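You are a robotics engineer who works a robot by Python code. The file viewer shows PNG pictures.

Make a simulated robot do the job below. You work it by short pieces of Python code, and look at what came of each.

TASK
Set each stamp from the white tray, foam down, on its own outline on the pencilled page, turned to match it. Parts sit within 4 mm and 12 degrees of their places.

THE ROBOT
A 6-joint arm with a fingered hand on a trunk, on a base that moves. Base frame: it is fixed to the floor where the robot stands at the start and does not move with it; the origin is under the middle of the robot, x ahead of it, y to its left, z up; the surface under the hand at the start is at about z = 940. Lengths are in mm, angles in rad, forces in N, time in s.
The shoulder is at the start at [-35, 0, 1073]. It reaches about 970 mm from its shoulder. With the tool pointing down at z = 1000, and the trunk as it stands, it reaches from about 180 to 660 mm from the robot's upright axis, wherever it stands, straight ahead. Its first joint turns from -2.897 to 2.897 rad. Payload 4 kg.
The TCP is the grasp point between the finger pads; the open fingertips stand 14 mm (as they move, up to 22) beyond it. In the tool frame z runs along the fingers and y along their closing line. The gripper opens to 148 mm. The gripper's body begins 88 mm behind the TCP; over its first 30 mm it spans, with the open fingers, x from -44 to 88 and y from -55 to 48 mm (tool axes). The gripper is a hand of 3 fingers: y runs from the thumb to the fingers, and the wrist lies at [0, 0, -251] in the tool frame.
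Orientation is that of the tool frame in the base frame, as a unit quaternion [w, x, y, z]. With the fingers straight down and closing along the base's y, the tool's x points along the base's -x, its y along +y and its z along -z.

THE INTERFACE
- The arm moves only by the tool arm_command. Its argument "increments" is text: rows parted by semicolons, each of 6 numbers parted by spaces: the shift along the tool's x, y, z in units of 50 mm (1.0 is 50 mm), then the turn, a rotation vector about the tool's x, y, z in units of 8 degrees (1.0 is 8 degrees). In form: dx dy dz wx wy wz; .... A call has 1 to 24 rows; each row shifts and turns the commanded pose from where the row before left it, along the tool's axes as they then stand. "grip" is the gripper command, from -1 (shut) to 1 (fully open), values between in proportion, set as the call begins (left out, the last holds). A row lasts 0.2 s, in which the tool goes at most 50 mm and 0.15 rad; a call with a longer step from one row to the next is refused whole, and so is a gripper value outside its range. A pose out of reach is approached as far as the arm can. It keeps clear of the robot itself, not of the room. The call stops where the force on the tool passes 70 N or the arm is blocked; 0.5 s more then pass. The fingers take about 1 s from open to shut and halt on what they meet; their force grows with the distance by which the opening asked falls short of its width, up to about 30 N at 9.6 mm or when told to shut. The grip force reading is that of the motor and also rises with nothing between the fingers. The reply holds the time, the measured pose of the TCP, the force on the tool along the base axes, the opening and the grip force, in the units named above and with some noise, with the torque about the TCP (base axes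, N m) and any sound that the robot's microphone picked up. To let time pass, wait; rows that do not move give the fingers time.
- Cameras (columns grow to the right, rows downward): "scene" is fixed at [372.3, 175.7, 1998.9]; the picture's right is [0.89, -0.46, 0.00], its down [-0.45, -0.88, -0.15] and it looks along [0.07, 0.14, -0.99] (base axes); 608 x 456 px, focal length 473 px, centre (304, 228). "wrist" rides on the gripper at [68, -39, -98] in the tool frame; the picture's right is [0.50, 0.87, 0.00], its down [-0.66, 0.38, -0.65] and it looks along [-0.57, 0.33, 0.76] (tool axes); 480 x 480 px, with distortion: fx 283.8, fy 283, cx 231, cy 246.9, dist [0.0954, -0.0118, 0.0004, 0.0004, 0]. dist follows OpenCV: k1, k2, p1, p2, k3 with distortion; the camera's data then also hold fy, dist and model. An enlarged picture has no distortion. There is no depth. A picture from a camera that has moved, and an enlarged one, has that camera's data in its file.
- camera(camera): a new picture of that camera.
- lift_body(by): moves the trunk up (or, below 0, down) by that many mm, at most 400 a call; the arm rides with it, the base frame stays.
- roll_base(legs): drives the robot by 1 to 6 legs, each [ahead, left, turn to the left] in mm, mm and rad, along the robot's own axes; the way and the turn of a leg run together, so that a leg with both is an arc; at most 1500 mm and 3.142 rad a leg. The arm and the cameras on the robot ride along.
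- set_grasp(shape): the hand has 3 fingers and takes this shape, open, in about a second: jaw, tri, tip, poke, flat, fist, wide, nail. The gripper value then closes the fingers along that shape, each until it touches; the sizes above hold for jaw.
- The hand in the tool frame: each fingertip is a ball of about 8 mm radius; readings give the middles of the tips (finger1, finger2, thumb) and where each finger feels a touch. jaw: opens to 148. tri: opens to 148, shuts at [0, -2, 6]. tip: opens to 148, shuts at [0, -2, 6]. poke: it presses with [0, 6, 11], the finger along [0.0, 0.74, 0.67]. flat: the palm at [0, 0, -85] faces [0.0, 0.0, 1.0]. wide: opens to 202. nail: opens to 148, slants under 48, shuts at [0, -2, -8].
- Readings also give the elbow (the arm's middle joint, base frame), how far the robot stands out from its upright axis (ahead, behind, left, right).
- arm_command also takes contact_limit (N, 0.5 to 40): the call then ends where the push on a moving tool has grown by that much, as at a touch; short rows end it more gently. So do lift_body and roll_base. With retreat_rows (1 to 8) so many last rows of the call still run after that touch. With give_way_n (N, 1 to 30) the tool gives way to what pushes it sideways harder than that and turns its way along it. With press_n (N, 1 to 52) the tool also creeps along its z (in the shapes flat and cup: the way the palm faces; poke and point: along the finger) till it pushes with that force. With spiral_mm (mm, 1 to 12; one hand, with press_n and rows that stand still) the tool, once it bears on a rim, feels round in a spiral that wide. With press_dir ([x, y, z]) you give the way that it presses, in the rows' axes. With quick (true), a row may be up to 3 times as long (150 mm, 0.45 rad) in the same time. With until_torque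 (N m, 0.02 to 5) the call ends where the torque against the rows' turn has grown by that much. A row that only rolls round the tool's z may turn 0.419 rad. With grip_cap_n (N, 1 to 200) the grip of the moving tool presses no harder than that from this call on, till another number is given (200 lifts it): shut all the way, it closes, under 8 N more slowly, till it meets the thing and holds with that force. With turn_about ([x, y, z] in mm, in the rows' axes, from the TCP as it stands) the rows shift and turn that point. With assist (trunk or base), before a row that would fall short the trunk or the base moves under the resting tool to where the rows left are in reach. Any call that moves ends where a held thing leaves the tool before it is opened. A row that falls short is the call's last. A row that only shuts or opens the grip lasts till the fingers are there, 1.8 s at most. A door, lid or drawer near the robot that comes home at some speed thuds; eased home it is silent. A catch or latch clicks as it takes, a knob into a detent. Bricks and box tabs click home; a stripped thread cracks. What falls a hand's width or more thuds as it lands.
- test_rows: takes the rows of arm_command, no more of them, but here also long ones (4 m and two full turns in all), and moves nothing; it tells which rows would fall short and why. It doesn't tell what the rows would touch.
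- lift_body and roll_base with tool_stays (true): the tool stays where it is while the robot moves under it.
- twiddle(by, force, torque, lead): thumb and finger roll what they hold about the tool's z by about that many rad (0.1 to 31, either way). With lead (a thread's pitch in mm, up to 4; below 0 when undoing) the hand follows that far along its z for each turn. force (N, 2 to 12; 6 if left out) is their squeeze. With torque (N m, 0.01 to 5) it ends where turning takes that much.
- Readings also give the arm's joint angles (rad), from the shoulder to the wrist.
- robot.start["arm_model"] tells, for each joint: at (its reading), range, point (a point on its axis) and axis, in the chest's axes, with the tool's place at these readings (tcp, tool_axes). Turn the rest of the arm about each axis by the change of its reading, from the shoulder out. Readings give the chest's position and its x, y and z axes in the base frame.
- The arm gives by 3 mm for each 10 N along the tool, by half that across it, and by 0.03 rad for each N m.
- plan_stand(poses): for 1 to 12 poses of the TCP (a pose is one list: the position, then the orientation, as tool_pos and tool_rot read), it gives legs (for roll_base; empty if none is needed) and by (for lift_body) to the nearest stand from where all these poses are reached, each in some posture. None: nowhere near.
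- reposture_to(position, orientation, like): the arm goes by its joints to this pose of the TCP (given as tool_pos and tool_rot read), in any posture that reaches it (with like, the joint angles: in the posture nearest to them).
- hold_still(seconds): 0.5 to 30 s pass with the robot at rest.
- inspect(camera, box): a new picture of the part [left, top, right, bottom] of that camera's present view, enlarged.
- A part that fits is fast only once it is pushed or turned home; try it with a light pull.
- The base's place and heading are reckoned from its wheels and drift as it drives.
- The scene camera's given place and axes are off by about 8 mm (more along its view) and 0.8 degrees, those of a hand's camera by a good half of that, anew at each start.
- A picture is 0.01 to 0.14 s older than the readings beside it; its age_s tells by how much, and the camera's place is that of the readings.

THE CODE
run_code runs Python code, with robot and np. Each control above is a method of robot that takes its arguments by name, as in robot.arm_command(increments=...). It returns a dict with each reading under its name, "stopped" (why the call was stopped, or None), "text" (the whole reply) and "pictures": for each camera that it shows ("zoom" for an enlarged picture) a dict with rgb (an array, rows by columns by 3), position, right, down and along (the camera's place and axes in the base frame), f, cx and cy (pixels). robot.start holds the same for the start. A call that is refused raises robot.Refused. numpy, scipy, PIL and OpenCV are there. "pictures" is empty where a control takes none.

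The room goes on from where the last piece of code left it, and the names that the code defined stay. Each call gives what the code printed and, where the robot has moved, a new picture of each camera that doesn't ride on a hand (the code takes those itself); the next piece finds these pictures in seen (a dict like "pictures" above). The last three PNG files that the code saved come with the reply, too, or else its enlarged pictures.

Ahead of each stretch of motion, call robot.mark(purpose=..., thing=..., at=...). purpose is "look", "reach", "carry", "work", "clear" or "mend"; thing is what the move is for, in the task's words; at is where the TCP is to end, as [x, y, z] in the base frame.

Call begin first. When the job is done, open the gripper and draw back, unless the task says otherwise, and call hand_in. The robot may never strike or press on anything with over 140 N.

Request:
begin()

```text
The code runs in /workdir/runs/start0.
time_s: 0.0
tool_pos: [263.0, 329.1, 1203.2]
tool_rot: [0.0, 0.0, 1.0, 0.0]
ft_force: [0.1, 0.7, 0.1]
ft_torque: [0.0, 0.02, 0.02]
width: 148.0
grasp_force: 0.0
shape: jaw
fingertips: [[70.5, 40.7, 5.7], [-71.0, 40.9, 6.3], [-0.1, -82.7, 5.7]]
joint angles: [-0.962, 0.056, 0.0, 1.47, -0.14, 1.52, -0.607]
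elbow: [61.7, 50.3, 1433.1]
trunk travel left (down, up): [-225.0, 92.0]
robot x, y, heading: [1.7, -3.1, 0.006]
stands out: [346.0, 302.0, 384.0, 260.0]
chest position: [-63.8, -0.1, 1077.3]
chest axes: [[0.9857, 0.0, -0.1686], [0.0, 1.0, 0.0], [0.1686, 0.0, 0.9857]]
at 0 s; pictures: scene
```

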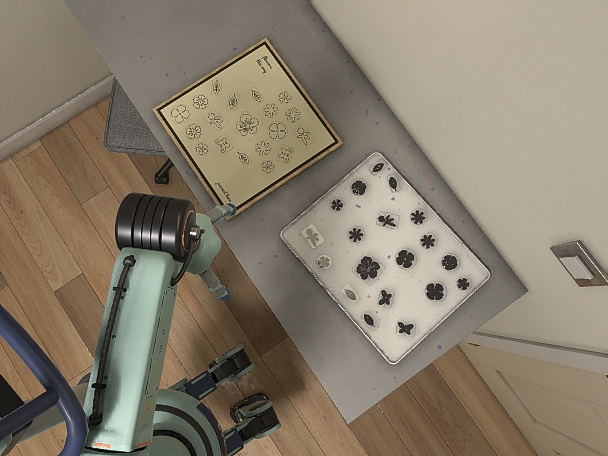

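```python
import numpy as np, cv2
from PIL import Image
print(robot.start.keys())
print({k:v for k,v in robot.start.items() if k not in ('pictures','text')})
for k,p in robot.start['pictures'].items(): print(k,{a:b for a,b in p.items() if a!='rgb'})
a=robot.inspect(camera='scene',box=[145,25,355,235])
b=robot.inspect(camera='scene',box=[275,145,500,370])
w=robot.camera(camera='wrist')
for r in (a,b,w):
    for k,p in r['pictures'].items(): print(k,p['rgb'].shape,{a:b for a,b in p.items() if a!='rgb'})
Image.fromarray(a['pictures']['zoom']['rgb']).save('page.png')
Image.fromarray(b['pictures']['zoom']['rgb']).save('tray.png')
Image.fromarray(w['pictures']['wrist']['rgb']).save('w.png')
```

```text
dict_keys(['stopped', 'text', 'time_s', 'tool_pos', 'tool_rot', 'ft_force', 'ft_torque', 'width', 'grasp_force', 'shape', 'fingertips', 'joint angles', 'elbow', 'trunk travel left (down, up)', 'robot x, y, heading', 'stands out', 'chest position', 'chest axes', 'pictures', 'arm_model'])
{'stopped': None, 'time_s': 0.0, 'tool_pos': [263.0, 329.1, 1203.2], 'tool_rot': [0.0, 0.0, 1.0, 0.0], 'ft_force': [0.1, 0.7, 0.1], 'ft_torque': [0.0, 0.02, 0.02], 'width': 148.0, 'grasp_force': 0.0, 'shape': 'jaw', 'fingertips': [[70.5, 40.7, 5.7], [-71.0, 40.9, 6.3], [-0.1, -82.7, 5.7]], 'joint angles': [-0.962, 0.056, 0.0, 1.47, -0.14, 1.52, -0.607], 'elbow': [61.7, 50.3, 1433.1], 'trunk travel left (down, up)': [-225.0, 92.0], 'robot x, y, heading': [1.7, -3.1, 0.006], 'stands out': [346.0, 302.0, 384.0, 260.0], 'chest position': [-63.8, -0.1, 1077.3], 'chest axes': [[0.9857, 0.0, -0.1686], [0.0, 1.0, 0.0], [0.1686, 0.0, 0.9857]], 'arm_model': {'at': [-0.9622, 0.05498, 0.0, 1.46904, -0.13928, 1.52018, -0.60807], 'range': [[-2.86234, 2.86234], [-1.46608, 2.05949], [0.0, 0.0], [0.03491, 2.56563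], [-2.86234, 2.86234], [-2.00713, 2.00713], [-3.00197, 3.00197]], 'point': [[30.0, 0.0, -167.5], [30.0, 0.0, 0.0], [33.5, 5.1, 112.1], [63.5, 48.0, 371.7], [125.6, 137.2, 414.9], [259.8, 329.8, 425.9], [271.7, 329.8, 356.9]], 'axis': [[0.0, 0.0, -1.0], [-0.8205, 0.5717, 0.0], [0.0, 0.0, 0.0], [-0.8205, 0.5717, 0.0], [0.5711, 0.8196, 0.0467], [-0.8088, 0.5715, -0.1388], [0.1691, 0.0, -0.9856]], 'slides': [False, False, False, False, False, False, False], 'tcp': [302.2, 329.8, 178.8], 'tool_axes': [[-0.9856, 0.0002, -0.1691], [0.0002, 1.0, 0.0], [0.1691, 0.0, -0.9856]]}}
scene {'position': array([ 372.3,  175.7, 1998.9]), 'right': array([ 0.8887, -0.4585,  0.    ]), 'down': array([-0.4532, -0.8783, -0.1521]), 'along': array([ 0.0698,  0.1352, -0.9884]), 'f': 472.8, 'cx': 304.0, 'cy': 228.0, 'age_s': 0.054}
wrist {'position': array([ 195.5,  290.9, 1302.6]), 'right': array([-0.4995,  0.8663, -0.0021]), 'down': array([0.6555, 0.3796, 0.6528]), 'along': array([ 0.5664,  0.3246, -0.7575]), 'f': 283.8, 'cx': 231.0, 'cy': 246.9, 'fy': 283.0, 'dist': array([ 0.0954, -0.0118,  0.0004,  0.0004,  0.    ]), 'model': 'radial', 'age_s': 0.04}
zoom (456, 608, 3) {'position': array([ 372.3,  175.7, 1998.9]), 'right': array([ 0.8887, -0.4585,  0.    ]), 'down': array([-0.4532, -0.8783, -0.1521]), 'along': array([ 0.0698,  0.1352, -0.9884]), 'f': 1026.6, 'cx': 421.3, 'cy': 440.8, 'age_s': 0.054}
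zoom (456, 608, 3) {'position': array([ 372.3,  175.7, 1998.9]), 'right': array([ 0.8887, -0.4585,  0.    ]), 'down': array([-0.4532, -0.8783, -0.1521]), 'along': array([ 0.0698,  0.1352, -0.9884]), 'f': 958.1, 'cx': 134.8, 'cy': 168.2, 'age_s': 0.054}
wrist (480, 480, 3) {'position': array([ 195.5,  290.9, 1302.6]), 'right': array([-0.4995,  0.8663, -0.0021]), 'down': array([0.6555, 0.3796, 0.6528]), 'along': array([ 0.5664,  0.3246, -0.7575]), 'f': 283.8, 'cx': 231.0, 'cy': 246.9, 'fy': 283.0, 'dist': array([ 0.0954, -0.0118,  0.0004,  0.0004,  0.    ]), 'model': 'radial', 'age_s': 0.04}
at 0 s; pictures: page.png, tray.png, w.png
```

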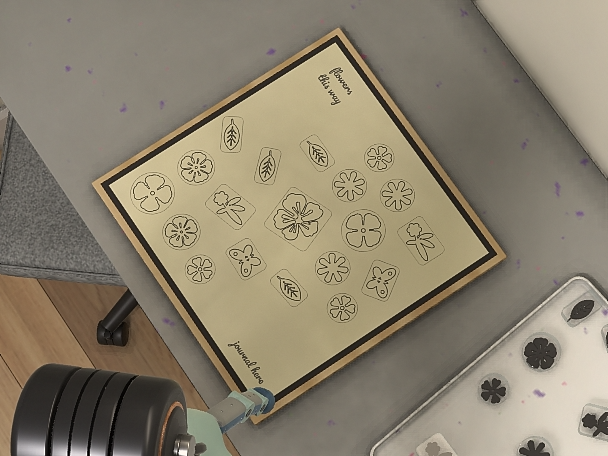

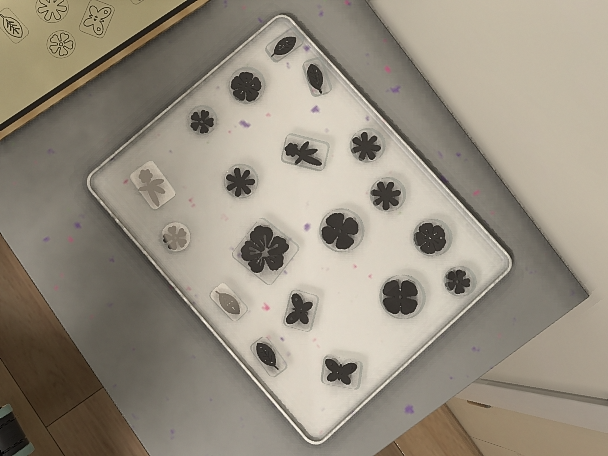

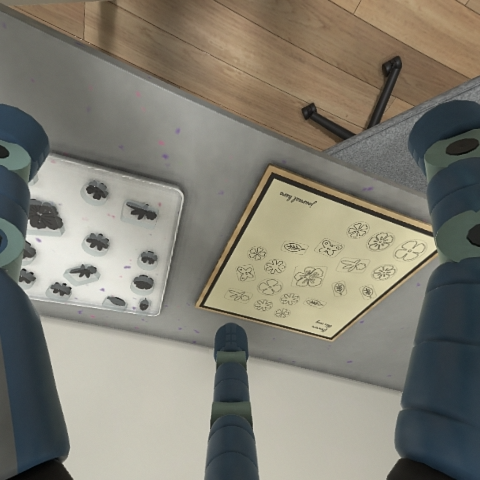

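```python
def zoom(cam,box):
    return robot.inspect(camera=cam,box=[float(x) for x in box])['pictures']['zoom']
def save(p,name):
    Image.fromarray(p['rgb'] if isinstance(p,dict) else p).save(name)
z1=zoom('scene',[285,210,386,286]); save(z1,'z1.png')
z2=zoom('scene',[330,270,431,346]); save(z2,'z2.png')
z3=zoom('scene',[320,150,421,226]); save(z3,'z3.png')
print(z1['f'],z1['rgb'].shape)
```

```text
2836.6 (456, 608, 3)
at 0 s; pictures: z1.png, z2.png, z3.png
```

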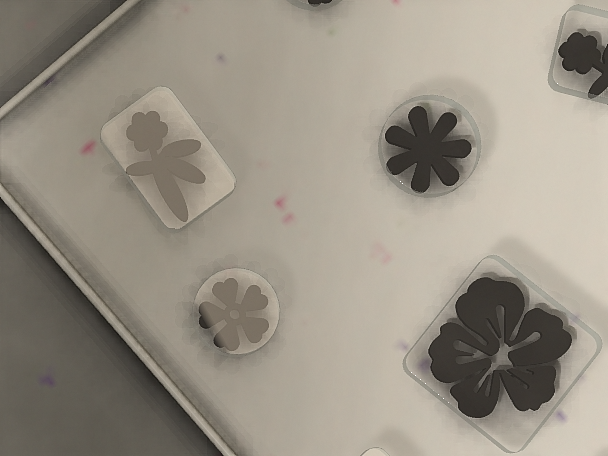

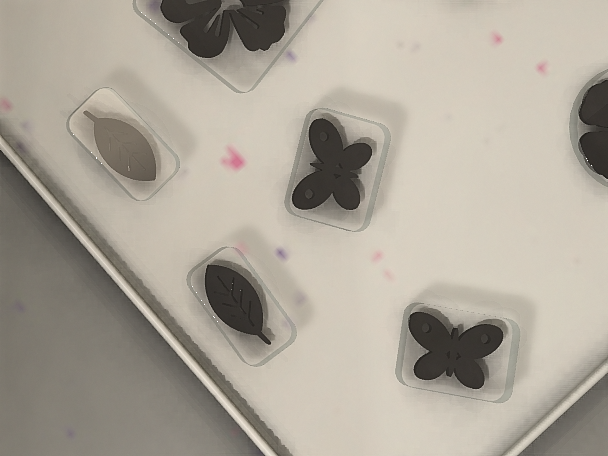

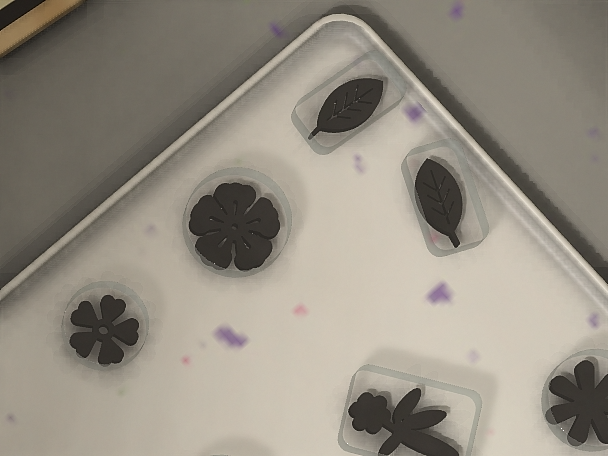

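```python
import pickle
def tiles(x0,y0,x1,y1):
    out=[]
    for y in np.arange(y0,y1,70):
        for x in np.arange(x0,x1,95):
            out.append(zoom('scene',[x,y,x+101.33,y+76]))
    return out
T_page=tiles(148,30,345,225); T_tray=tiles(275,145,495,365)
print(len(T_page),len(T_tray))
def proj(p,P):
    P=np.asarray(P,float); d=P-p['position']
    x=d@p['right']; y=d@p['down']; z=d@p['along']
    x=x/z;y=y/z
    if 'dist' in p and p.get('dist') is not None:
        k1,k2,p1,p2,k3=p['dist']; r2=x*x+y*y; s=1+k1*r2+k2*r2**2+k3*r2**3
        x,y=x*s+2*p1*x*y+p2*(r2+2*x*x), y*s+p1*(r2+2*y*y)+2*p2*x*y
    return np.stack([p['cx']+p['f']*x,p['cy']+p.get('fy',p['f'])*y],-1)
def ray(p,uv):
    uv=np.asarray(uv,float)
    x=(uv[...,0]-p['cx'])/p['f']; y=(uv[...,1]-p['cy'])/p.get('fy',p['f'])
    if 'dist' in p and p.get('dist') is not None:
        k1,k2,p1,p2,k3=p['dist']; x0,y0=x.copy(),y.copy()
        for _ in range(20):
            r2=x*x+y*y; s=1+k1*r2+k2*r2**2+k3*r2**3
            x,y=(x0-2*p1*x*y-p2*(r2+2*x*x))/s,(y0-p1*(r2+2*y*y)-2*p2*x*y)/s
    return x[...,None]*p['right']+y[...,None]*p['down']+p['along']
def hit(p,uv,z):
    d=ray(p,uv); t=(z-p['position'][2])/d[...,2]
    return p['position']+t[...,None]*d
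def ortho(ps,x0,x1,y0,y1,z,s=3.0):
    # image: column -> +x, row -> -y (view from above)
    W=int((x1-x0)*s);H=int((y1-y0)*s)
    X,Y=np.meshgrid(x0+np.arange(W)/s,y1-np.arange(H)/s)
    P=np.stack([X,Y,np.full_like(X,z)],-1)
    acc=np.zeros((H,W,3));ws=np.zeros((H,W))
    for p in ps:
        uv=proj(p,P).astype(np.float32); h,w=p['rgb'].shape[:2]
        wt=np.clip(np.minimum(np.minimum(uv[...,0],w-1-uv[...,0]),np.minimum(uv[...,1],h-1-uv[...,1])),0,20)
        wt=wt*(((P-p['position'])@p['along'])>0)
        im=cv2.remap(p['rgb'],uv[...,0]-0.5,uv[...,1]-0.5,cv2.INTER_CUBIC)
        acc+=im*wt[...,None];ws+=wt
    return (acc/np.maximum(ws,1e-6)[...,None]).astype(np.uint8)
sc=robot.start['pictures']['scene']
print(hit(sc,[[153,108],[266,38],[343,143],[228,220],[278,234],[378,150],[493,275],[392,366],[528,291],[348,423]],940))
```

```text
9 12
[[261.92526612 738.21012403 940.        ]
 [578.41745578 775.22774769 940.        ]
 [619.74743674 456.97033071 940.        ]
 [302.06808856 416.04883242 940.        ]
 [388.52864675 335.30287576 940.        ]
 [684.10956804 404.70927138 940.        ]
 [773.27360456  32.83471301 940.        ]
 [477.83199465 -36.01445864 940.        ]
 [824.19111558 -33.27070703 940.        ]
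 [337.63417542 -96.00553656 940.        ]]
at 0 s; pictures: 026_zoom.png, 027_zoom.png, 028_zoom.png
```

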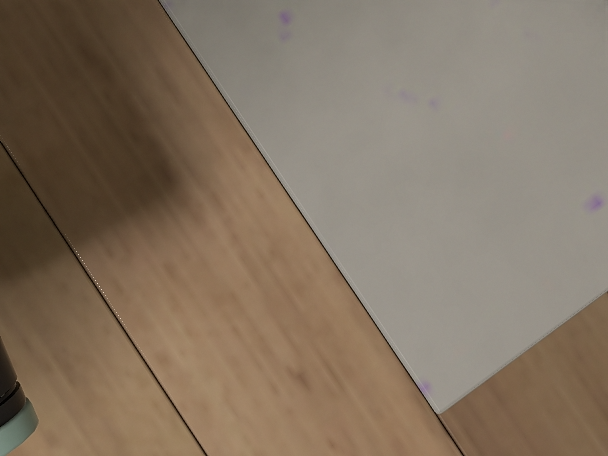

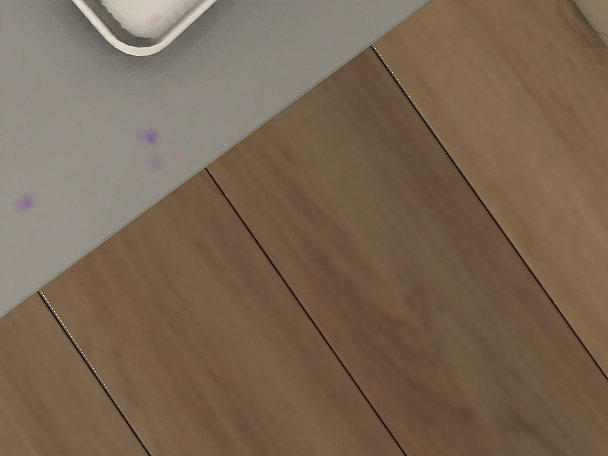

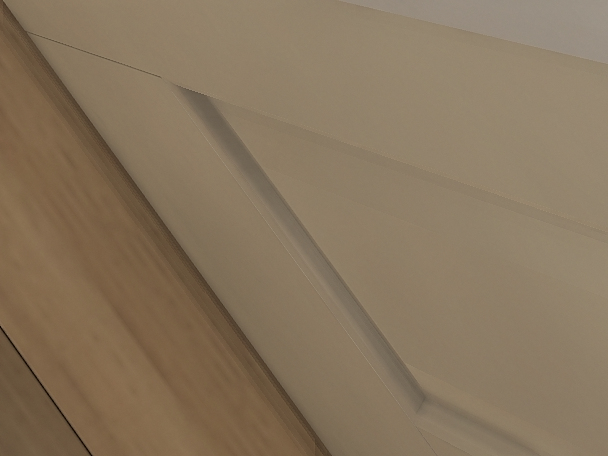

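```python
Op=ortho(T_page,250,630,405,785,945,3); save(Op,'op.png')
Ot=ortho(T_tray,380,790,-50,420,945,3); save(Ot,'ot.png')
```

```text
at 0 s; pictures: op.png, ot.png
```

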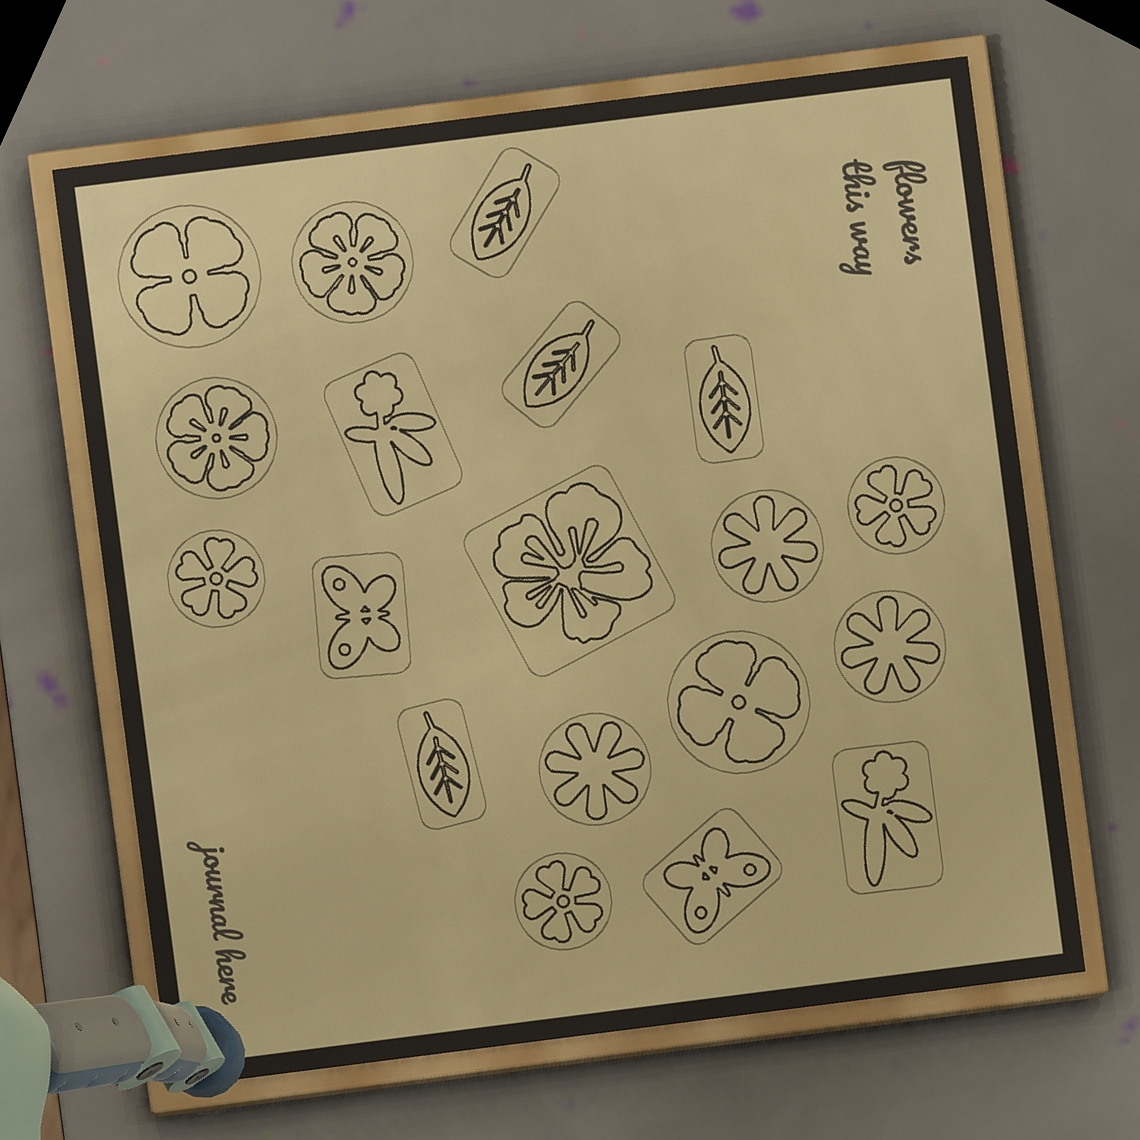

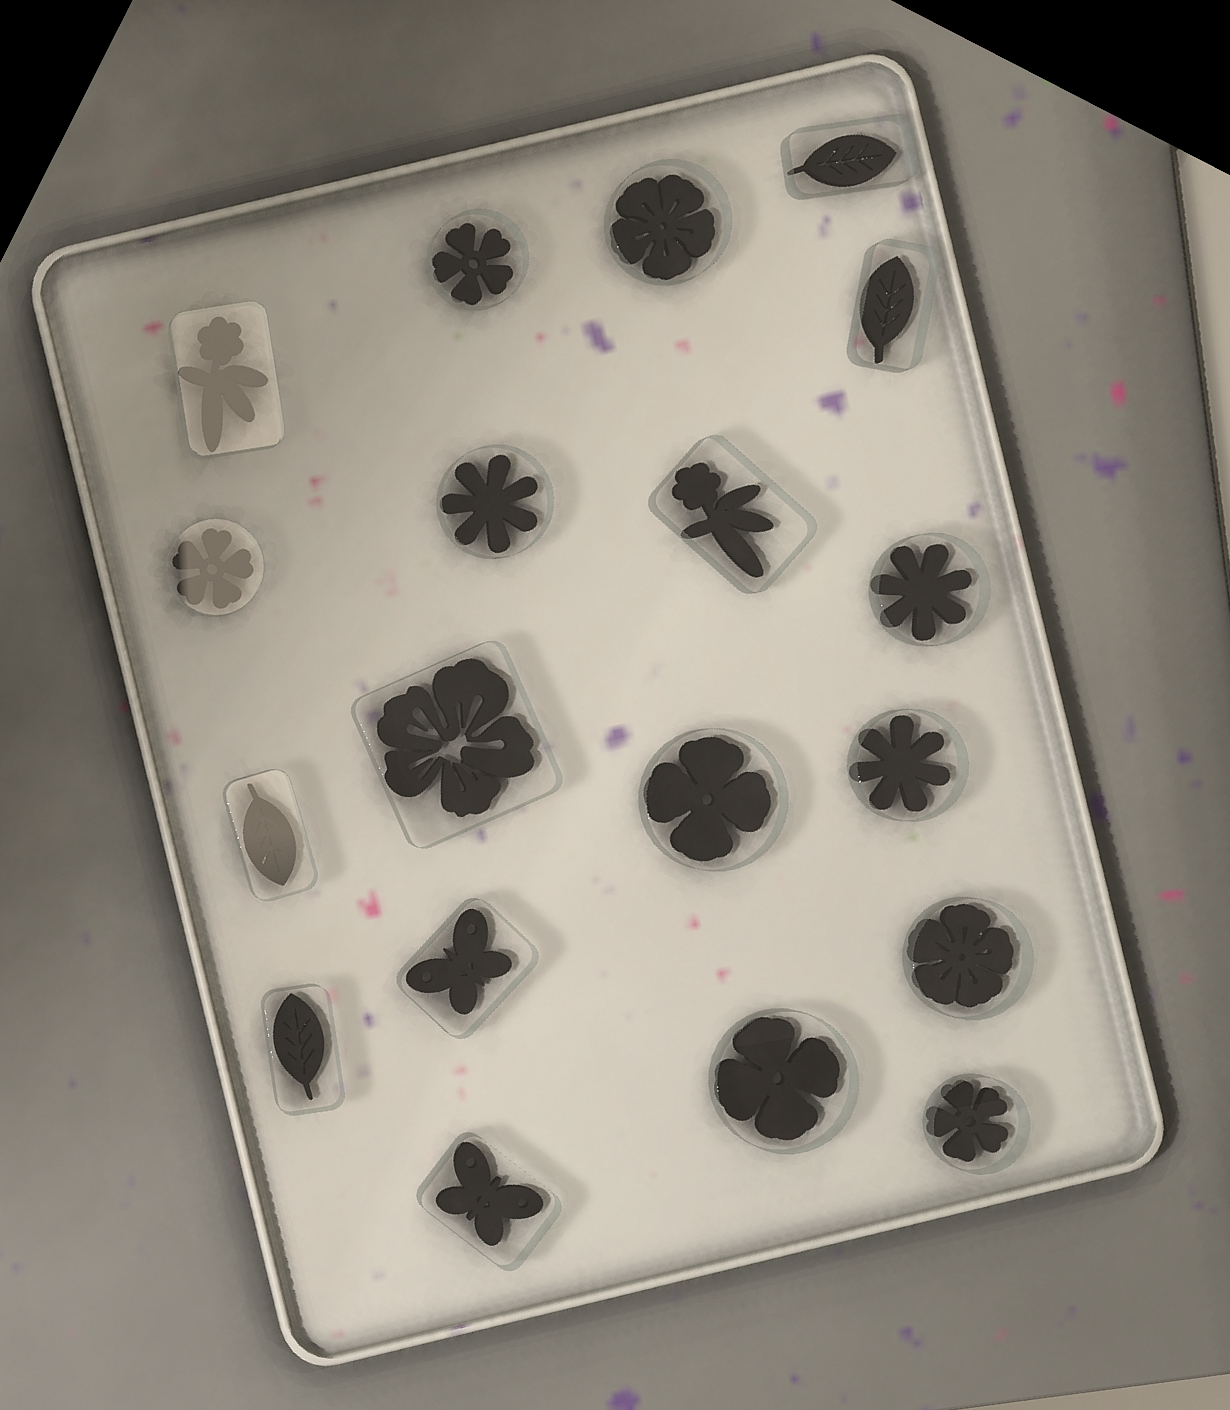

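```python
w0=w['pictures']['wrist']
a=zoom('wrist',[20,150,200,330]); save(a,'a.png'); print({k:v for k,v in a.items() if k!='rgb'},a['rgb'].shape)
b=zoom('wrist',[100,170,190,260]); save(b,'b.png')
c=zoom('wrist',[180,270,290,380]); save(c,'c.png')
```

```text
{'position': array([ 195.5,  290.9, 1302.6]), 'right': array([-0.4995,  0.8663, -0.0021]), 'down': array([0.6555, 0.3796, 0.6528]), 'along': array([ 0.5664,  0.3246, -0.7575]), 'f': 762.7, 'cx': 552.5, 'cy': 258.1, 'age_s': 0.04} (480, 480, 3)
at 0 s; pictures: a.png, b.png, c.png
```

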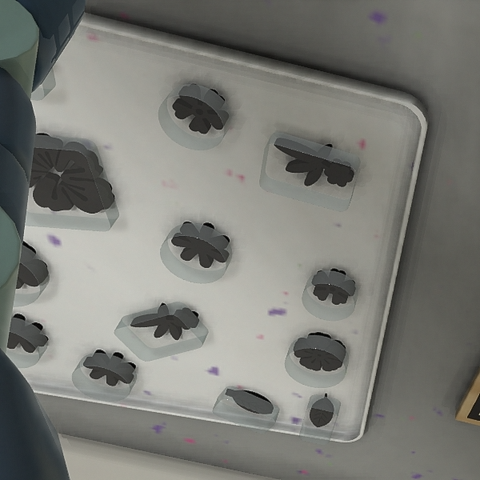

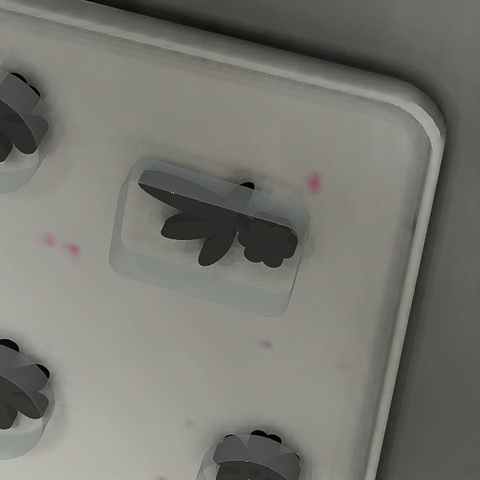

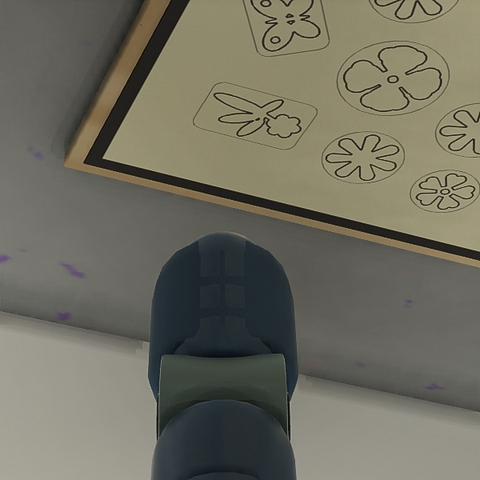

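```python
a=zoom('scene',[150,190,290,320]); save(a,'a.png')
b=zoom('scene',[60,290,380,456]); save(b,'b.png')
c=zoom('wrist',[240,0,480,240]); save(c,'c.png')
```

```text
at 0 s; pictures: a.png, b.png, c.png
```

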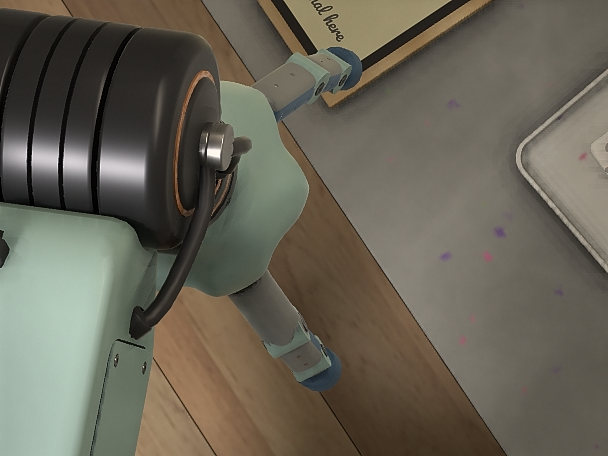

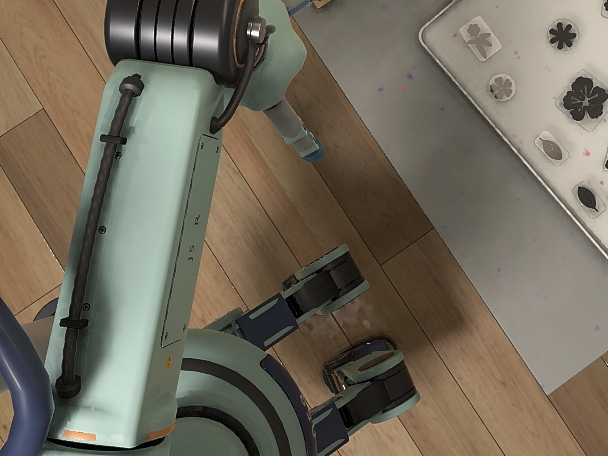

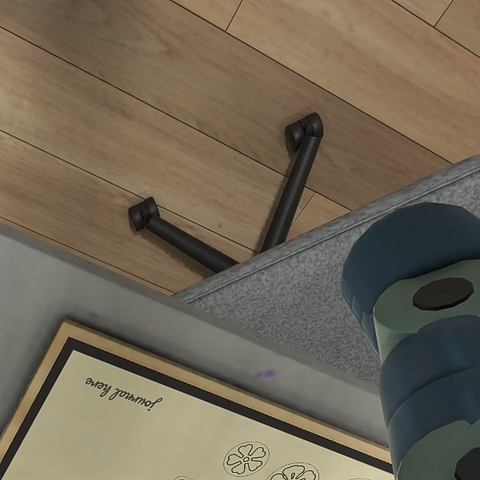

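```python
a=zoom('wrist',[0,0,200,200]); save(a,'a.png')
b=zoom('scene',[0,200,340,456]); save(b,'b.png')
q=[0,0,1,0]
poses=[[703,47,950]+q,[549,617,950]+q,[418,714,950]+q,[676,317,950]+q,[662,367,1020]+q,[703,47,1020]+q,[313,693,950]+q,[450,230,950]+q,[542,22,950]+q]
r=robot.plan_stand(poses=poses); print(r['text'] if 'text' in r else r)
print(hit(w0,[[105,50],[85,40],[110,5]],0))
print(hit(sc,[[240,360],[270,415]],400),hit(sc,[[240,360],[270,415]],600))
print(hit(sc,[[150,410],[200,415],[225,450]],900))
```

```text
legs: [[225.0, 225.0, 0.0]]
by: 0.0
[[572.59902928 -28.82281931   0.        ]
 [580.76781012 -94.97200406   0.        ]
 [440.96694627 -40.50537993   0.        ]]
[[ 97.72809326 101.33383373 400.        ]
 [107.95691566 -97.56962003 400.        ]] [[132.07319385 110.63599975 600.        ]
 [141.02253381 -63.38741726 600.        ]]
[[-41.37839263 119.4914723  900.        ]
 [ 52.72819933  59.0278147  900.        ]
 [ 70.06129907 -32.2861776  900.        ]]
at 0 s; pictures: scene, a.png, b.png
```

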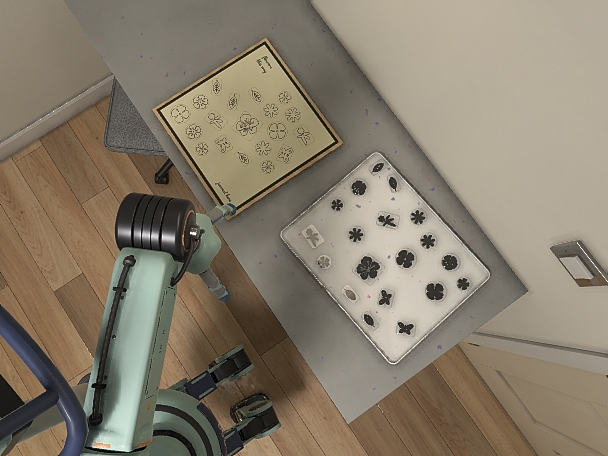

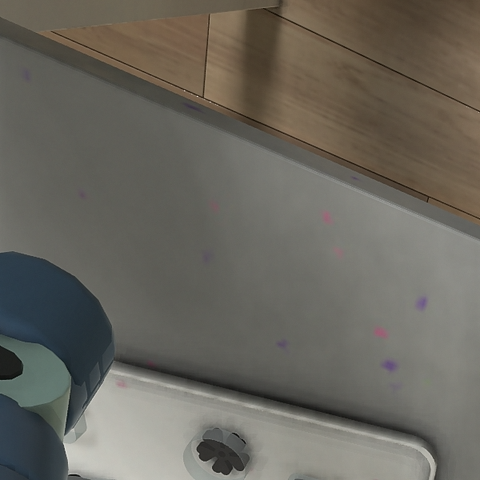

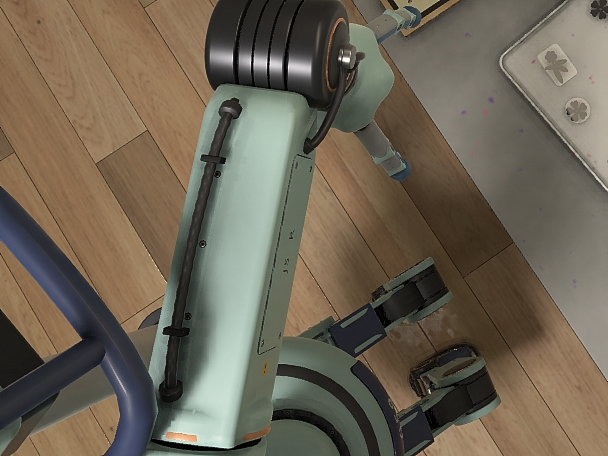

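```python
from scipy import ndimage as ndi, optimize as opt
from scipy.spatial.transform import Rotation as Rot
S=6.0
PX0,PX1,PY0,PY1=250,630,405,785
Op6=ortho(T_page,PX0,PX1,PY0,PY1,945,S)
g=Op6.astype(np.float32).mean(2)
bg=cv2.GaussianBlur(cv2.morphologyEx(g,cv2.MORPH_CLOSE,np.ones((25,25),np.uint8)),(0,0),8)
dark=np.clip(1-g/np.maximum(bg,1),0,1)
darks=cv2.GaussianBlur(dark,(0,0),1.5)
def samp(img,xy,x0=PX0,y1=PY1,s=S):
    return ndi.map_coordinates(img,[(y1-xy[...,1])*s,(xy[...,0]-x0)*s],order=1)
def rr(a,b,r,n=160):
    # rounded rect boundary, half sizes a (x), b (y)
    pts=[]
    for k,(sx,sy) in enumerate([(1,1),(-1,1),(-1,-1),(1,-1)]):
        t=np.linspace(0,np.pi/2,8)+k*np.pi/2
        pts.append(np.c_[sx*(a-r)+r*np.cos(t),sy*(b-r)+r*np.sin(t)])
    out=[]
    for k in range(4):
        out.append(pts[k]); p0=pts[k][-1];p1=pts[(k+1)%4][0]
        out.append(p0+(p1-p0)*np.linspace(0,1,n//4-6)[1:-1,None])
    return np.vstack(out)
def circ(r,n=160):
    t=np.linspace(0,2*np.pi,n,endpoint=False); return np.c_[r*np.cos(t),r*np.sin(t)]
def R2(a): return np.array([[np.cos(a),-np.sin(a)],[np.sin(a),np.cos(a)]])
init=[('poppy',189,276,0),('blos',352,262,0),('leaf',505,212,-29),('leaf',561,364,-40),('leaf',724,399,5),('blos',216,438,0),('sprig',393,434,23),('small',896,505,0),('daisy',767,546,0),('hib',569,570,27),('small',216,578,0),('fly',362,615,94),('daisy',890,646,0),('poppy',738,702,0),('leaf',442,764,12),('daisy',595,769,0),('sprig',888,817,6),('fly',712,876,-137),('small',563,901,0)]
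dim={'poppy':(23.6,),'blos':(20.2,),'small':(16.2,),'daisy':(18.6,),'leaf':(11.5,21,5),'sprig':(16,24.5,5),'hib':(26.5,27,5),'fly':(20.5,15,5)}
OUT=[]
for k,u,v,a in init:
    c=np.array([PX0+u/3,PY1-v/3]); d=dim[k]
    if len(d)==1:
        f=lambda x,img: -samp(img,circ(x[2])@np.array([[1+x[3],x[4]],[x[4],1-x[3]]])+x[:2]).mean(); x=np.r_[c,d,0,0]; st=[.3,.3,.2,.003,.003]
    else:
        f=lambda x,img: -samp(img,rr(x[3],x[4],x[5])@R2(x[2]).T+x[:2]).mean(); x=np.r_[c,np.radians(a),d]; st=[.3,.3,.01,.2,.2,.3]
    for img in (darks,):
        for it in range(2):
            x=opt.minimize(f,x,args=(img,),method='Nelder-Mead',options=dict(initial_simplex=np.vstack([x,x+np.diag(st)]),xatol=1e-3,fatol=1e-6,maxiter=3000)).x
    OUT.append(dict(kind=k,c=x[:2].copy(),a=(x[2] if len(d)>1 else 0.),x=x))
    print(len(OUT)-1,k,np.round(x[:2],2),np.round(x[2:],3), round(f(x,darks),3))
```

```text
0 poppy [313. 693.] [ 2.365e+01  0.000e+00 -2.000e-03] -0.306
1 blos [367.37 697.75] [ 2.011e+01 -0.000e+00 -2.000e-03] -0.302
2 leaf [418.13 714.27] [-0.532 11.116 20.644  5.152] -0.339
3 leaf [436.85 663.69] [-0.687 11.086 20.664  5.307] -0.351
4 leaf [491.17 652.19] [ 0.133 11.076 20.681  5.094] -0.287
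5 blos [321.99 639.12] [ 2.0104e+01 -0.0000e+00 -2.0000e-03] -0.322
6 sprig [380.88 640.4 ] [ 0.412 16.183 24.232  5.218] -0.285
7 small [548.56 616.68] [ 1.605e+01 -1.000e-03 -2.000e-03] -0.328
8 daisy [505.63 603.14] [ 1.8573e+01 -1.0000e-03 -2.0000e-03] -0.327
9 hib [439.63 594.83] [ 0.491 27.219 27.315  5.174] -0.289
10 small [321.93 592.26] [ 1.6107e+01  0.0000e+00 -1.0000e-03] -0.307
11 fly [370.35 580.01] [ 1.656 20.216 15.07   5.113] -0.29
12 daisy [546.5  569.66] [ 1.8546e+01 -1.0000e-03 -2.0000e-03] -0.321
13 poppy [496.09 551.09] [ 2.3576e+01 -0.0000e+00 -2.0000e-03] -0.323
14 leaf [397.1  530.46] [ 0.246 11.084 20.681  5.139] -0.293
15 daisy [448.17 528.76] [ 1.8572e+01 -1.0000e-03 -1.0000e-03] -0.319
16 sprig [545.74 512.62] [ 0.124 16.102 24.194  5.173] -0.29
17 fly [487.33 493.01] [-2.419 20.21  15.121  5.546] -0.354
18 small [437.59 484.69] [ 1.6077e+01 -0.0000e+00 -1.0000e-03] -0.315
at 0 s; pictures: none, as the robot has not moved
```

```python
def patch(img,c,a,R,x0,y1,s=S,ps=6.0):
    n=int(R*ps); t=(np.arange(-n,n+1))/ps
    X,Y=np.meshgrid(t,-t)
    xy=np.stack([X,Y],-1)@R2(a).T+c
    return samp(img,xy,x0,y1,s)
RAD={'poppy':23,'blos':19.5,'small':15.5,'daisy':18,'leaf':21,'sprig':25,'hib':31,'fly':23}
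NS={'poppy':4,'blos':5,'small':5,'daisy':7,'leaf':1,'sprig':1,'hib':1,'fly':1}
ref={}
for i,o in enumerate(OUT): ref.setdefault(o['kind'],i)
dk=cv2.GaussianBlur(dark,(0,0),2.0)
def ncc(a,b,m):
    a=a[m]-a[m].mean();b=b[m]-b[m].mean(); return (a*b).sum()/np.sqrt((a*a).sum()*(b*b).sum())
def disk(R,ps=6.):
    n=int(R*ps); t=(np.arange(-n,n+1))/ps; X,Y=np.meshgrid(t,-t); return X*X+Y*Y<R*R
for i,o in enumerate(OUT):
    k=o['kind']; r=OUT[ref[k]]; R=RAD[k]; m=disk(R,4)
    T=patch(dk,r['c'],r['a'],R,PX0,PY1,ps=4)
    A=np.radians(np.arange(0,360,1.)); sco=np.array([ncc(T,patch(dk,o['c'],a,R,PX0,PY1,ps=4),m) for a in A])
    pk=[j for j in range(360) if sco[j]>sco[j-1] and sco[j]>=sco[(j+1)%360] and sco[j]>0.6*sco.max()]
    print(i,k,round(np.degrees(o['a']),1),[(j,round(sco[j],3)) for j in pk])
```

```text
0 poppy 0.0 [(0, np.float32(1.0)), (90, np.float32(0.782)), (180, np.float32(0.693)), (270, np.float32(0.782))]
1 blos 0.0 [(0, np.float32(1.0)), (72, np.float32(0.886)), (144, np.float32(0.802)), (216, np.float32(0.802)), (288, np.float32(0.886))]
2 leaf -30.5 [(330, np.float32(0.997))]
3 leaf -39.4 [(320, np.float32(0.987))]
4 leaf 7.6 [(8, np.float32(0.985))]
5 blos 0.0 [(22, np.float32(0.889)), (94, np.float32(0.982)), (166, np.float32(0.895)), (238, np.float32(0.802)), (310, np.float32(0.802))]
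6 sprig 23.6 [(24, np.float32(0.994))]
7 small 0.0 [(0, np.float32(1.0)), (72, np.float32(0.978)), (144, np.float32(0.984)), (216, np.float32(0.984)), (288, np.float32(0.978))]
8 daisy 0.0 [(0, np.float32(1.0)), (51, np.float32(0.965)), (103, np.float32(0.965)), (154, np.float32(0.972)), (206, np.float32(0.972)), (257, np.float32(0.965)), (309, np.float32(0.965))]
9 hib 28.1 [(28, np.float32(0.999))]
10 small 0.0 [(40, np.float32(0.98)), (112, np.float32(0.976)), (184, np.float32(0.987)), (256, np.float32(0.976)), (328, np.float32(0.982))]
11 fly 94.9 [(95, np.float32(1.0))]
12 daisy 0.0 [(50, np.float32(0.973)), (102, np.float32(0.967)), (153, np.float32(0.975)), (205, np.float32(0.966)), (256, np.float32(0.972)), (307, np.float32(0.969)), (359, np.float32(0.985))]
13 poppy 0.0 [(55, np.float32(0.786)), (145, np.float32(0.697)), (235, np.float32(0.783)), (325, np.float32(0.988))]
14 leaf 14.1 [(14, np.float32(0.985))]
15 daisy 0.0 [(23, np.float32(0.977)), (75, np.float32(0.97)), (126, np.float32(0.976)), (178, np.float32(0.98)), (229, np.float32(0.979)), (280, np.float32(0.961)), (332, np.float32(0.981))]
16 sprig 7.1 [(7, np.float32(0.99))]
17 fly -138.6 [(221, np.float32(0.977))]
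18 small 0.0 [(69, np.float32(0.98)), (141, np.float32(0.984)), (213, np.float32(0.986)), (285, np.float32(0.978)), (357, np.float32(0.989))]
at 0 s; pictures: none, as the robot has not moved
```

```python
TPS=6.0
TM={}
for k,i in ref.items():
    o=OUT[i]; R=RAD[k]+8
    P=patch(dark,o['c'],o['a'],R,PX0,PY1,ps=TPS)
    n=int(R*TPS); t=np.arange(-n,n+1)/TPS; X,Y=np.meshgrid(t,-t)
    if NS[k]>1: inside=np.hypot(X,Y)<o['x'][2]-0.6
    else:
        a,b,r=o['x'][3:6]; qx=np.abs(X)-(a-r); qy=np.abs(Y)-(b-r)
        inside=(np.hypot(np.maximum(qx,0),np.maximum(qy,0))+np.minimum(np.maximum(qx,qy),0)-r)<-0.6
    line=(cv2.GaussianBlur(P,(0,0),0.8)>0.3)&inside
    fill=ndi.binary_fill_holes(line)
    lab,nn=ndi.label(fill); fill=lab==(np.argmax(np.bincount(lab.ravel())[1:])+1)
    fill=ndi.binary_erosion(fill,iterations=2)
    TM[k]=dict(mask=fill.astype(np.float32),R=R,line=P*inside)
sheet=np.hstack([cv2.resize((TM[k]['mask']*150+TM[k]['line']*100).astype(np.uint8),(200,200)) for k in TM]); save(sheet,'tm.png')
TX0,TX1,TY0,TY1=380,790,-50,420
Ot6=ortho(T_tray,TX0,TX1,TY0,TY1,945,S); gt=Ot6.astype(np.float32).mean(2)
tin=[('leaf',845,160),('leaf',888,308),('leaf',270,835),('leaf',300,1047),('sprig',222,380),('sprig',725,518),('fly',463,968),('fly',483,1198),('hib',455,742),('poppy',707,799),('poppy',777,1078),('blos',662,227),('blos',962,957),('small',473,263),('small',212,569),('small',969,1121),('daisy',490,503),('daisy',921,591),('daisy',901,764)]
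ST=[]
for k,u,v in tin:
    c=np.array([TX0+u/3,TY1-v/3]); R=TM[k]['R']
    P=patch(gt,c,0,RAD[k],TX0,TY1); lo,hi=np.percentile(P,8),np.percentile(P,80)
    img=cv2.GaussianBlur(np.clip((hi-gt)/(hi-lo),0,1),(0,0),1.0)
    img=np.clip((img-0.45)/0.4,0,1)
    T=cv2.GaussianBlur(TM[k]['mask'],(0,0),1.0)[::2,::2]; m=disk(R,3)[:T.shape[0],:T.shape[1]]&(ndi.binary_dilation(T>0.5,iterations=9))
    f=lambda x: -ncc(T,patch(img,x[:2],x[2],R,TX0,TY1,ps=TPS)[::2,::2],m)
    A=np.radians(np.arange(0,360,4.)); sco=np.array([-f(np.r_[c,a]) for a in A]); n=len(A)
    pk=sorted([j for j in range(n) if sco[j]>sco[j-1] and sco[j]>=sco[(j+1)%n]],key=lambda j:-sco[j])[:max(NS[k],2)]
    res=[]
    for j in pk:
        x=np.r_[c,A[j]]; r=opt.minimize(f,x,method='Nelder-Mead',options=dict(initial_simplex=np.vstack([x,x+np.diag([.7,.7,.04])]),xatol=5e-3,fatol=1e-5)); res.append((r.fun,r.x))
    res.sort(key=lambda t:t[0]); x=res[0][1]
    ST.append(dict(kind=k,c=x[:2].copy(),a=x[2]))
    print(len(ST)-1,k,np.round(x[:2],1),[(round(np.degrees(r[1][2])),round(float(-r[0]),3)) for r in res])
```

```text
0 leaf [660.5 366.2] [(99, 0.967), (280, 0.94)]
1 leaf [675.1 316.9] [(167, 0.919), (346, 0.878)]
2 leaf [469.1 142.1] [(16, 0.979), (196, 0.933)]
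3 leaf [479.8  71.2] [(188, 0.973), (9, 0.924)]
4 sprig [454.5 292.4] [(9, 0.906), (81, 0.453)]
5 sprig [621.9 248. ] [(49, 0.877), (225, 0.549)]
6 fly [534.3  98.1] [(47, 0.923), (227, 0.508)]
7 fly [541.4  21. ] [(323, 0.914), (142, 0.525)]
8 hib [530.6 171.9] [(24, 0.865), (309, 0.537)]
9 poppy [615.6 153.8] [(29, 0.913), (299, 0.886), (119, 0.881), (209, 0.866)]
10 poppy [639.   60.8] [(141, 0.881), (231, 0.861), (51, 0.859), (321, 0.843)]
Traceback (most recent call last):
  File "code10", line 27, in <module>
    T=cv2.GaussianBlur(TM[k]['mask'],(0,0),1.0)[::2,::2]; m=disk(R,3)[:T.shape[0],:T.shape[1]]&(ndi.binary_dilation(T>0.5,iterations=9))
                                                            ~~~~~~~~~~~~~~~~~~~~~~~~~~~~~~~~~~^^~~~~~~~~~~~~~~~~~~~~~~~~~~~~~~~~~~~~~~~~
ValueError: operands could not be broadcast together with shapes (165,165) (166,166)
at 0 s; pictures: tm.png
```

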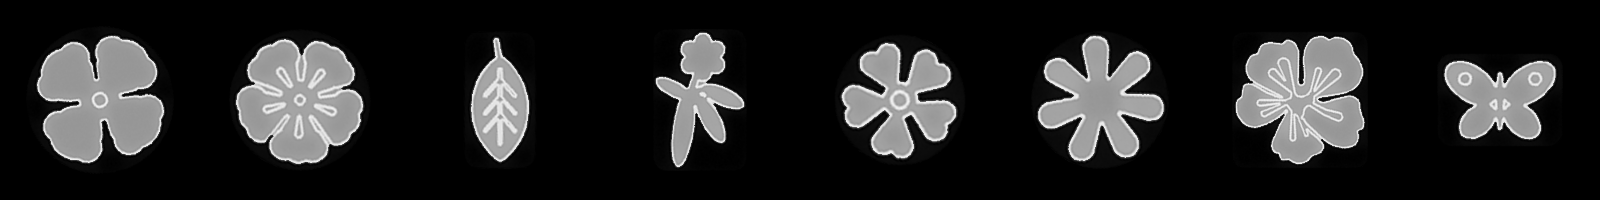

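```python
def fit_foam(gimg,x0,y1,k,c,s=S,a0=None):
    R=TM[k]['R']
    P=patch(gimg,c,0,RAD[k],x0,y1,s); lo,hi=np.percentile(P,8),np.percentile(P,80)
    img=cv2.GaussianBlur(np.clip((hi-gimg)/(hi-lo),0,1).astype(np.float32),(0,0),1.0)
    img=np.clip((img-0.5)/0.4,0,1)
    T=cv2.GaussianBlur(TM[k]['mask'],(0,0),1.0)[::2,::2]; m=ndi.binary_dilation(T>0.5,iterations=9)
    f=lambda x: -ncc(T,patch(img,x[:2],x[2],R,x0,y1,s,ps=TPS)[::2,::2],m)
    if a0 is None:
        A=np.radians(np.arange(0,360,4.)); sco=np.array([-f(np.r_[c,a]) for a in A]); n=len(A)
        pk=[A[j] for j in sorted([j for j in range(n) if sco[j]>sco[j-1] and sco[j]>=sco[(j+1)%n]],key=lambda j:-sco[j])[:max(NS[k],2)]]
    else: pk=[a0]
    res=[]
    for a in pk:
        x=np.r_[c,a]; r=opt.minimize(f,x,method='Nelder-Mead',options=dict(initial_simplex=np.vstack([x,x+np.diag([.7,.7,.04])]),xatol=5e-3,fatol=1e-5)); res.append((float(-r.fun),r.x))
    res.sort(key=lambda t:-t[0]); return res
ST=[]
for k,u,v in tin:
    res=fit_foam(gt,TX0,TY1,k,np.array([TX0+u/3,TY1-v/3])); x=res[0][1]
    ST.append(dict(kind=k,c=x[:2].copy(),a=x[2]))
    print(len(ST)-1,k,np.round(x[:2],1),[(round(np.degrees(r[1][2])),round(r[0],3)) for r in res])
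# outline angles
for i,a in {0:0,1:0,5:94,7:0,8:0,10:184,12:359,13:325,15:23,18:357}.items():
    o=OUT[i];k=o['kind'];r=OUT[ref[k]];R=RAD[k];m=disk(R,4);T=patch(dk,r['c'],0,R,PX0,PY1,ps=4)
    o['a']=opt.minimize_scalar(lambda t:-ncc(T,patch(dk,o['c'],t,R,PX0,PY1,ps=4),m),bounds=(np.radians(a-3),np.radians(a+3)),method='bounded').x
# side by side for the uneven flowers
rows=[]
for k in ('poppy','blos'):
    row=[]
    for s_ in [s for s in ST if s['kind']==k]:
        P=patch(gt,s_['c'],s_['a'],TM[k]['R'],TX0,TY1); P=np.clip((P-30)*2.2,0,255)
        I=np.dstack([P,P,P]); I[...,0]=np.maximum(I[...,0],255*(TM[k]['line']>0.5)); row.append(cv2.resize(I.astype(np.uint8),(380,380)))
        row.append(cv2.resize(np.dstack([P,P,P]).astype(np.uint8),(380,380)))
    rows.append(np.hstack(row))
save(np.vstack(rows),'cmp.png')
```

```text
0 leaf [660.5 366.2] [(99, 0.973), (280, 0.945)]
1 leaf [675.1 316.9] [(167, 0.939), (346, 0.899)]
2 leaf [469.  142.1] [(16, 0.984), (196, 0.94)]
3 leaf [479.8  71.2] [(188, 0.986), (9, 0.94)]
4 sprig [454.5 292.4] [(9, 0.925), (81, 0.448)]
5 sprig [621.9 248. ] [(49, 0.901), (262, 0.416)]
6 fly [534.2  98.1] [(47, 0.942), (228, 0.511)]
7 fly [541.4  21. ] [(323, 0.937), (142, 0.533)]
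8 hib [530.6 171.9] [(24, 0.867), (309, 0.525)]
9 poppy [615.6 153.8] [(29, 0.923), (299, 0.893), (119, 0.891), (209, 0.874)]
10 poppy [639.   60.8] [(141, 0.895), (231, 0.872), (51, 0.871), (321, 0.852)]
11 blos [600.6 344.6] [(152, 0.951), (224, 0.944), (296, 0.933), (80, 0.932), (8, 0.931)]
12 blos [700.  101.4] [(31, 0.945), (319, 0.933), (175, 0.922), (247, 0.921), (103, 0.919)]
13 small [537.6 332.2] [(285, 0.929), (70, 0.928), (141, 0.928), (214, 0.926), (357, 0.925)]
14 small [450.5 230.4] [(110, 0.807), (182, 0.8), (38, 0.8), (254, 0.797), (326, 0.791)]
15 small [702.9  46.5] [(66, 0.821), (282, 0.819), (354, 0.819), (210, 0.819), (138, 0.817)]
16 daisy [543.4 252.2] [(291, 0.934), (137, 0.933), (85, 0.931), (342, 0.929), (239, 0.927), (34, 0.927), (188, 0.927)]
17 daisy [687.2 223.2] [(281, 0.869), (76, 0.866), (127, 0.866), (24, 0.863), (230, 0.863), (179, 0.862), (333, 0.861)]
18 daisy [680.  165.2] [(95, 0.871), (250, 0.869), (301, 0.869), (44, 0.867), (198, 0.867), (147, 0.865), (353, 0.865)]
at 0 s; pictures: cmp.png
```

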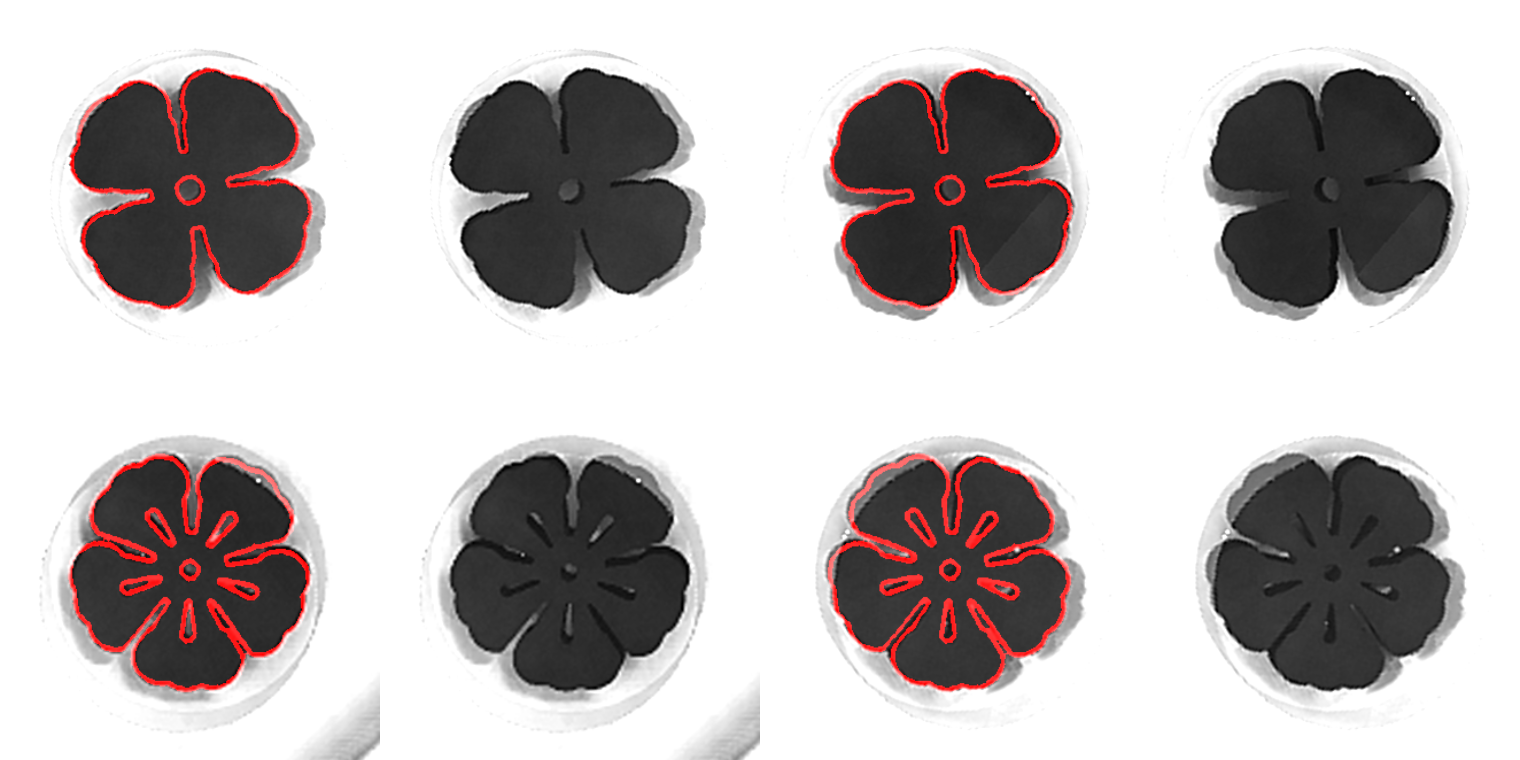

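```python
def wzoom_at(wp,P,half):
    # enlarged wrist picture around the 3D point P, covering about +-half mm
    uv=proj(wp,np.array(P,float)); d=np.linalg.norm(np.array(P)-wp['position'])
    h=max(40,half*wp['f']/d*1.25); h=min(h,240)
    c=np.clip(uv,h,480-h)
    return zoom('wrist',[c[0]-h,c[1]-h,c[0]+h,c[1]+h])
rs=[robot.camera(camera='wrist') for _ in range(3)]
for r in rs: print({k:v for k,v in r.items() if k not in('pictures','text')}, r['pictures']['wrist']['position'],r['pictures']['wrist']['along'])
Wp=[wzoom_at(w0,[x,y,945],70) for x in (350,440,530) for y in (500,590,680)]
Wt=[wzoom_at(w0,[x,y,945],70) for x,y in [(460,290),(460,200),(560,300),(560,210),(660,330),(660,230),(500,130)]]
save(ortho(Wp,PX0,PX1,PY0,PY1,945,2.5),'a.png'); save(ortho(Wt,TX0,TX1,100,TY1,945,2.5),'b.png')
```

```text
{'stopped': None, 'taken': ''} [ 195.5  290.9 1302.6] [ 0.5664  0.3246 -0.7575]
{'stopped': None, 'taken': ''} [ 195.5  290.9 1302.6] [ 0.5664  0.3246 -0.7575]
{'stopped': None, 'taken': ''} [ 195.5  290.9 1302.6] [ 0.5664  0.3246 -0.7575]
at 0 s; pictures: a.png, b.png
```

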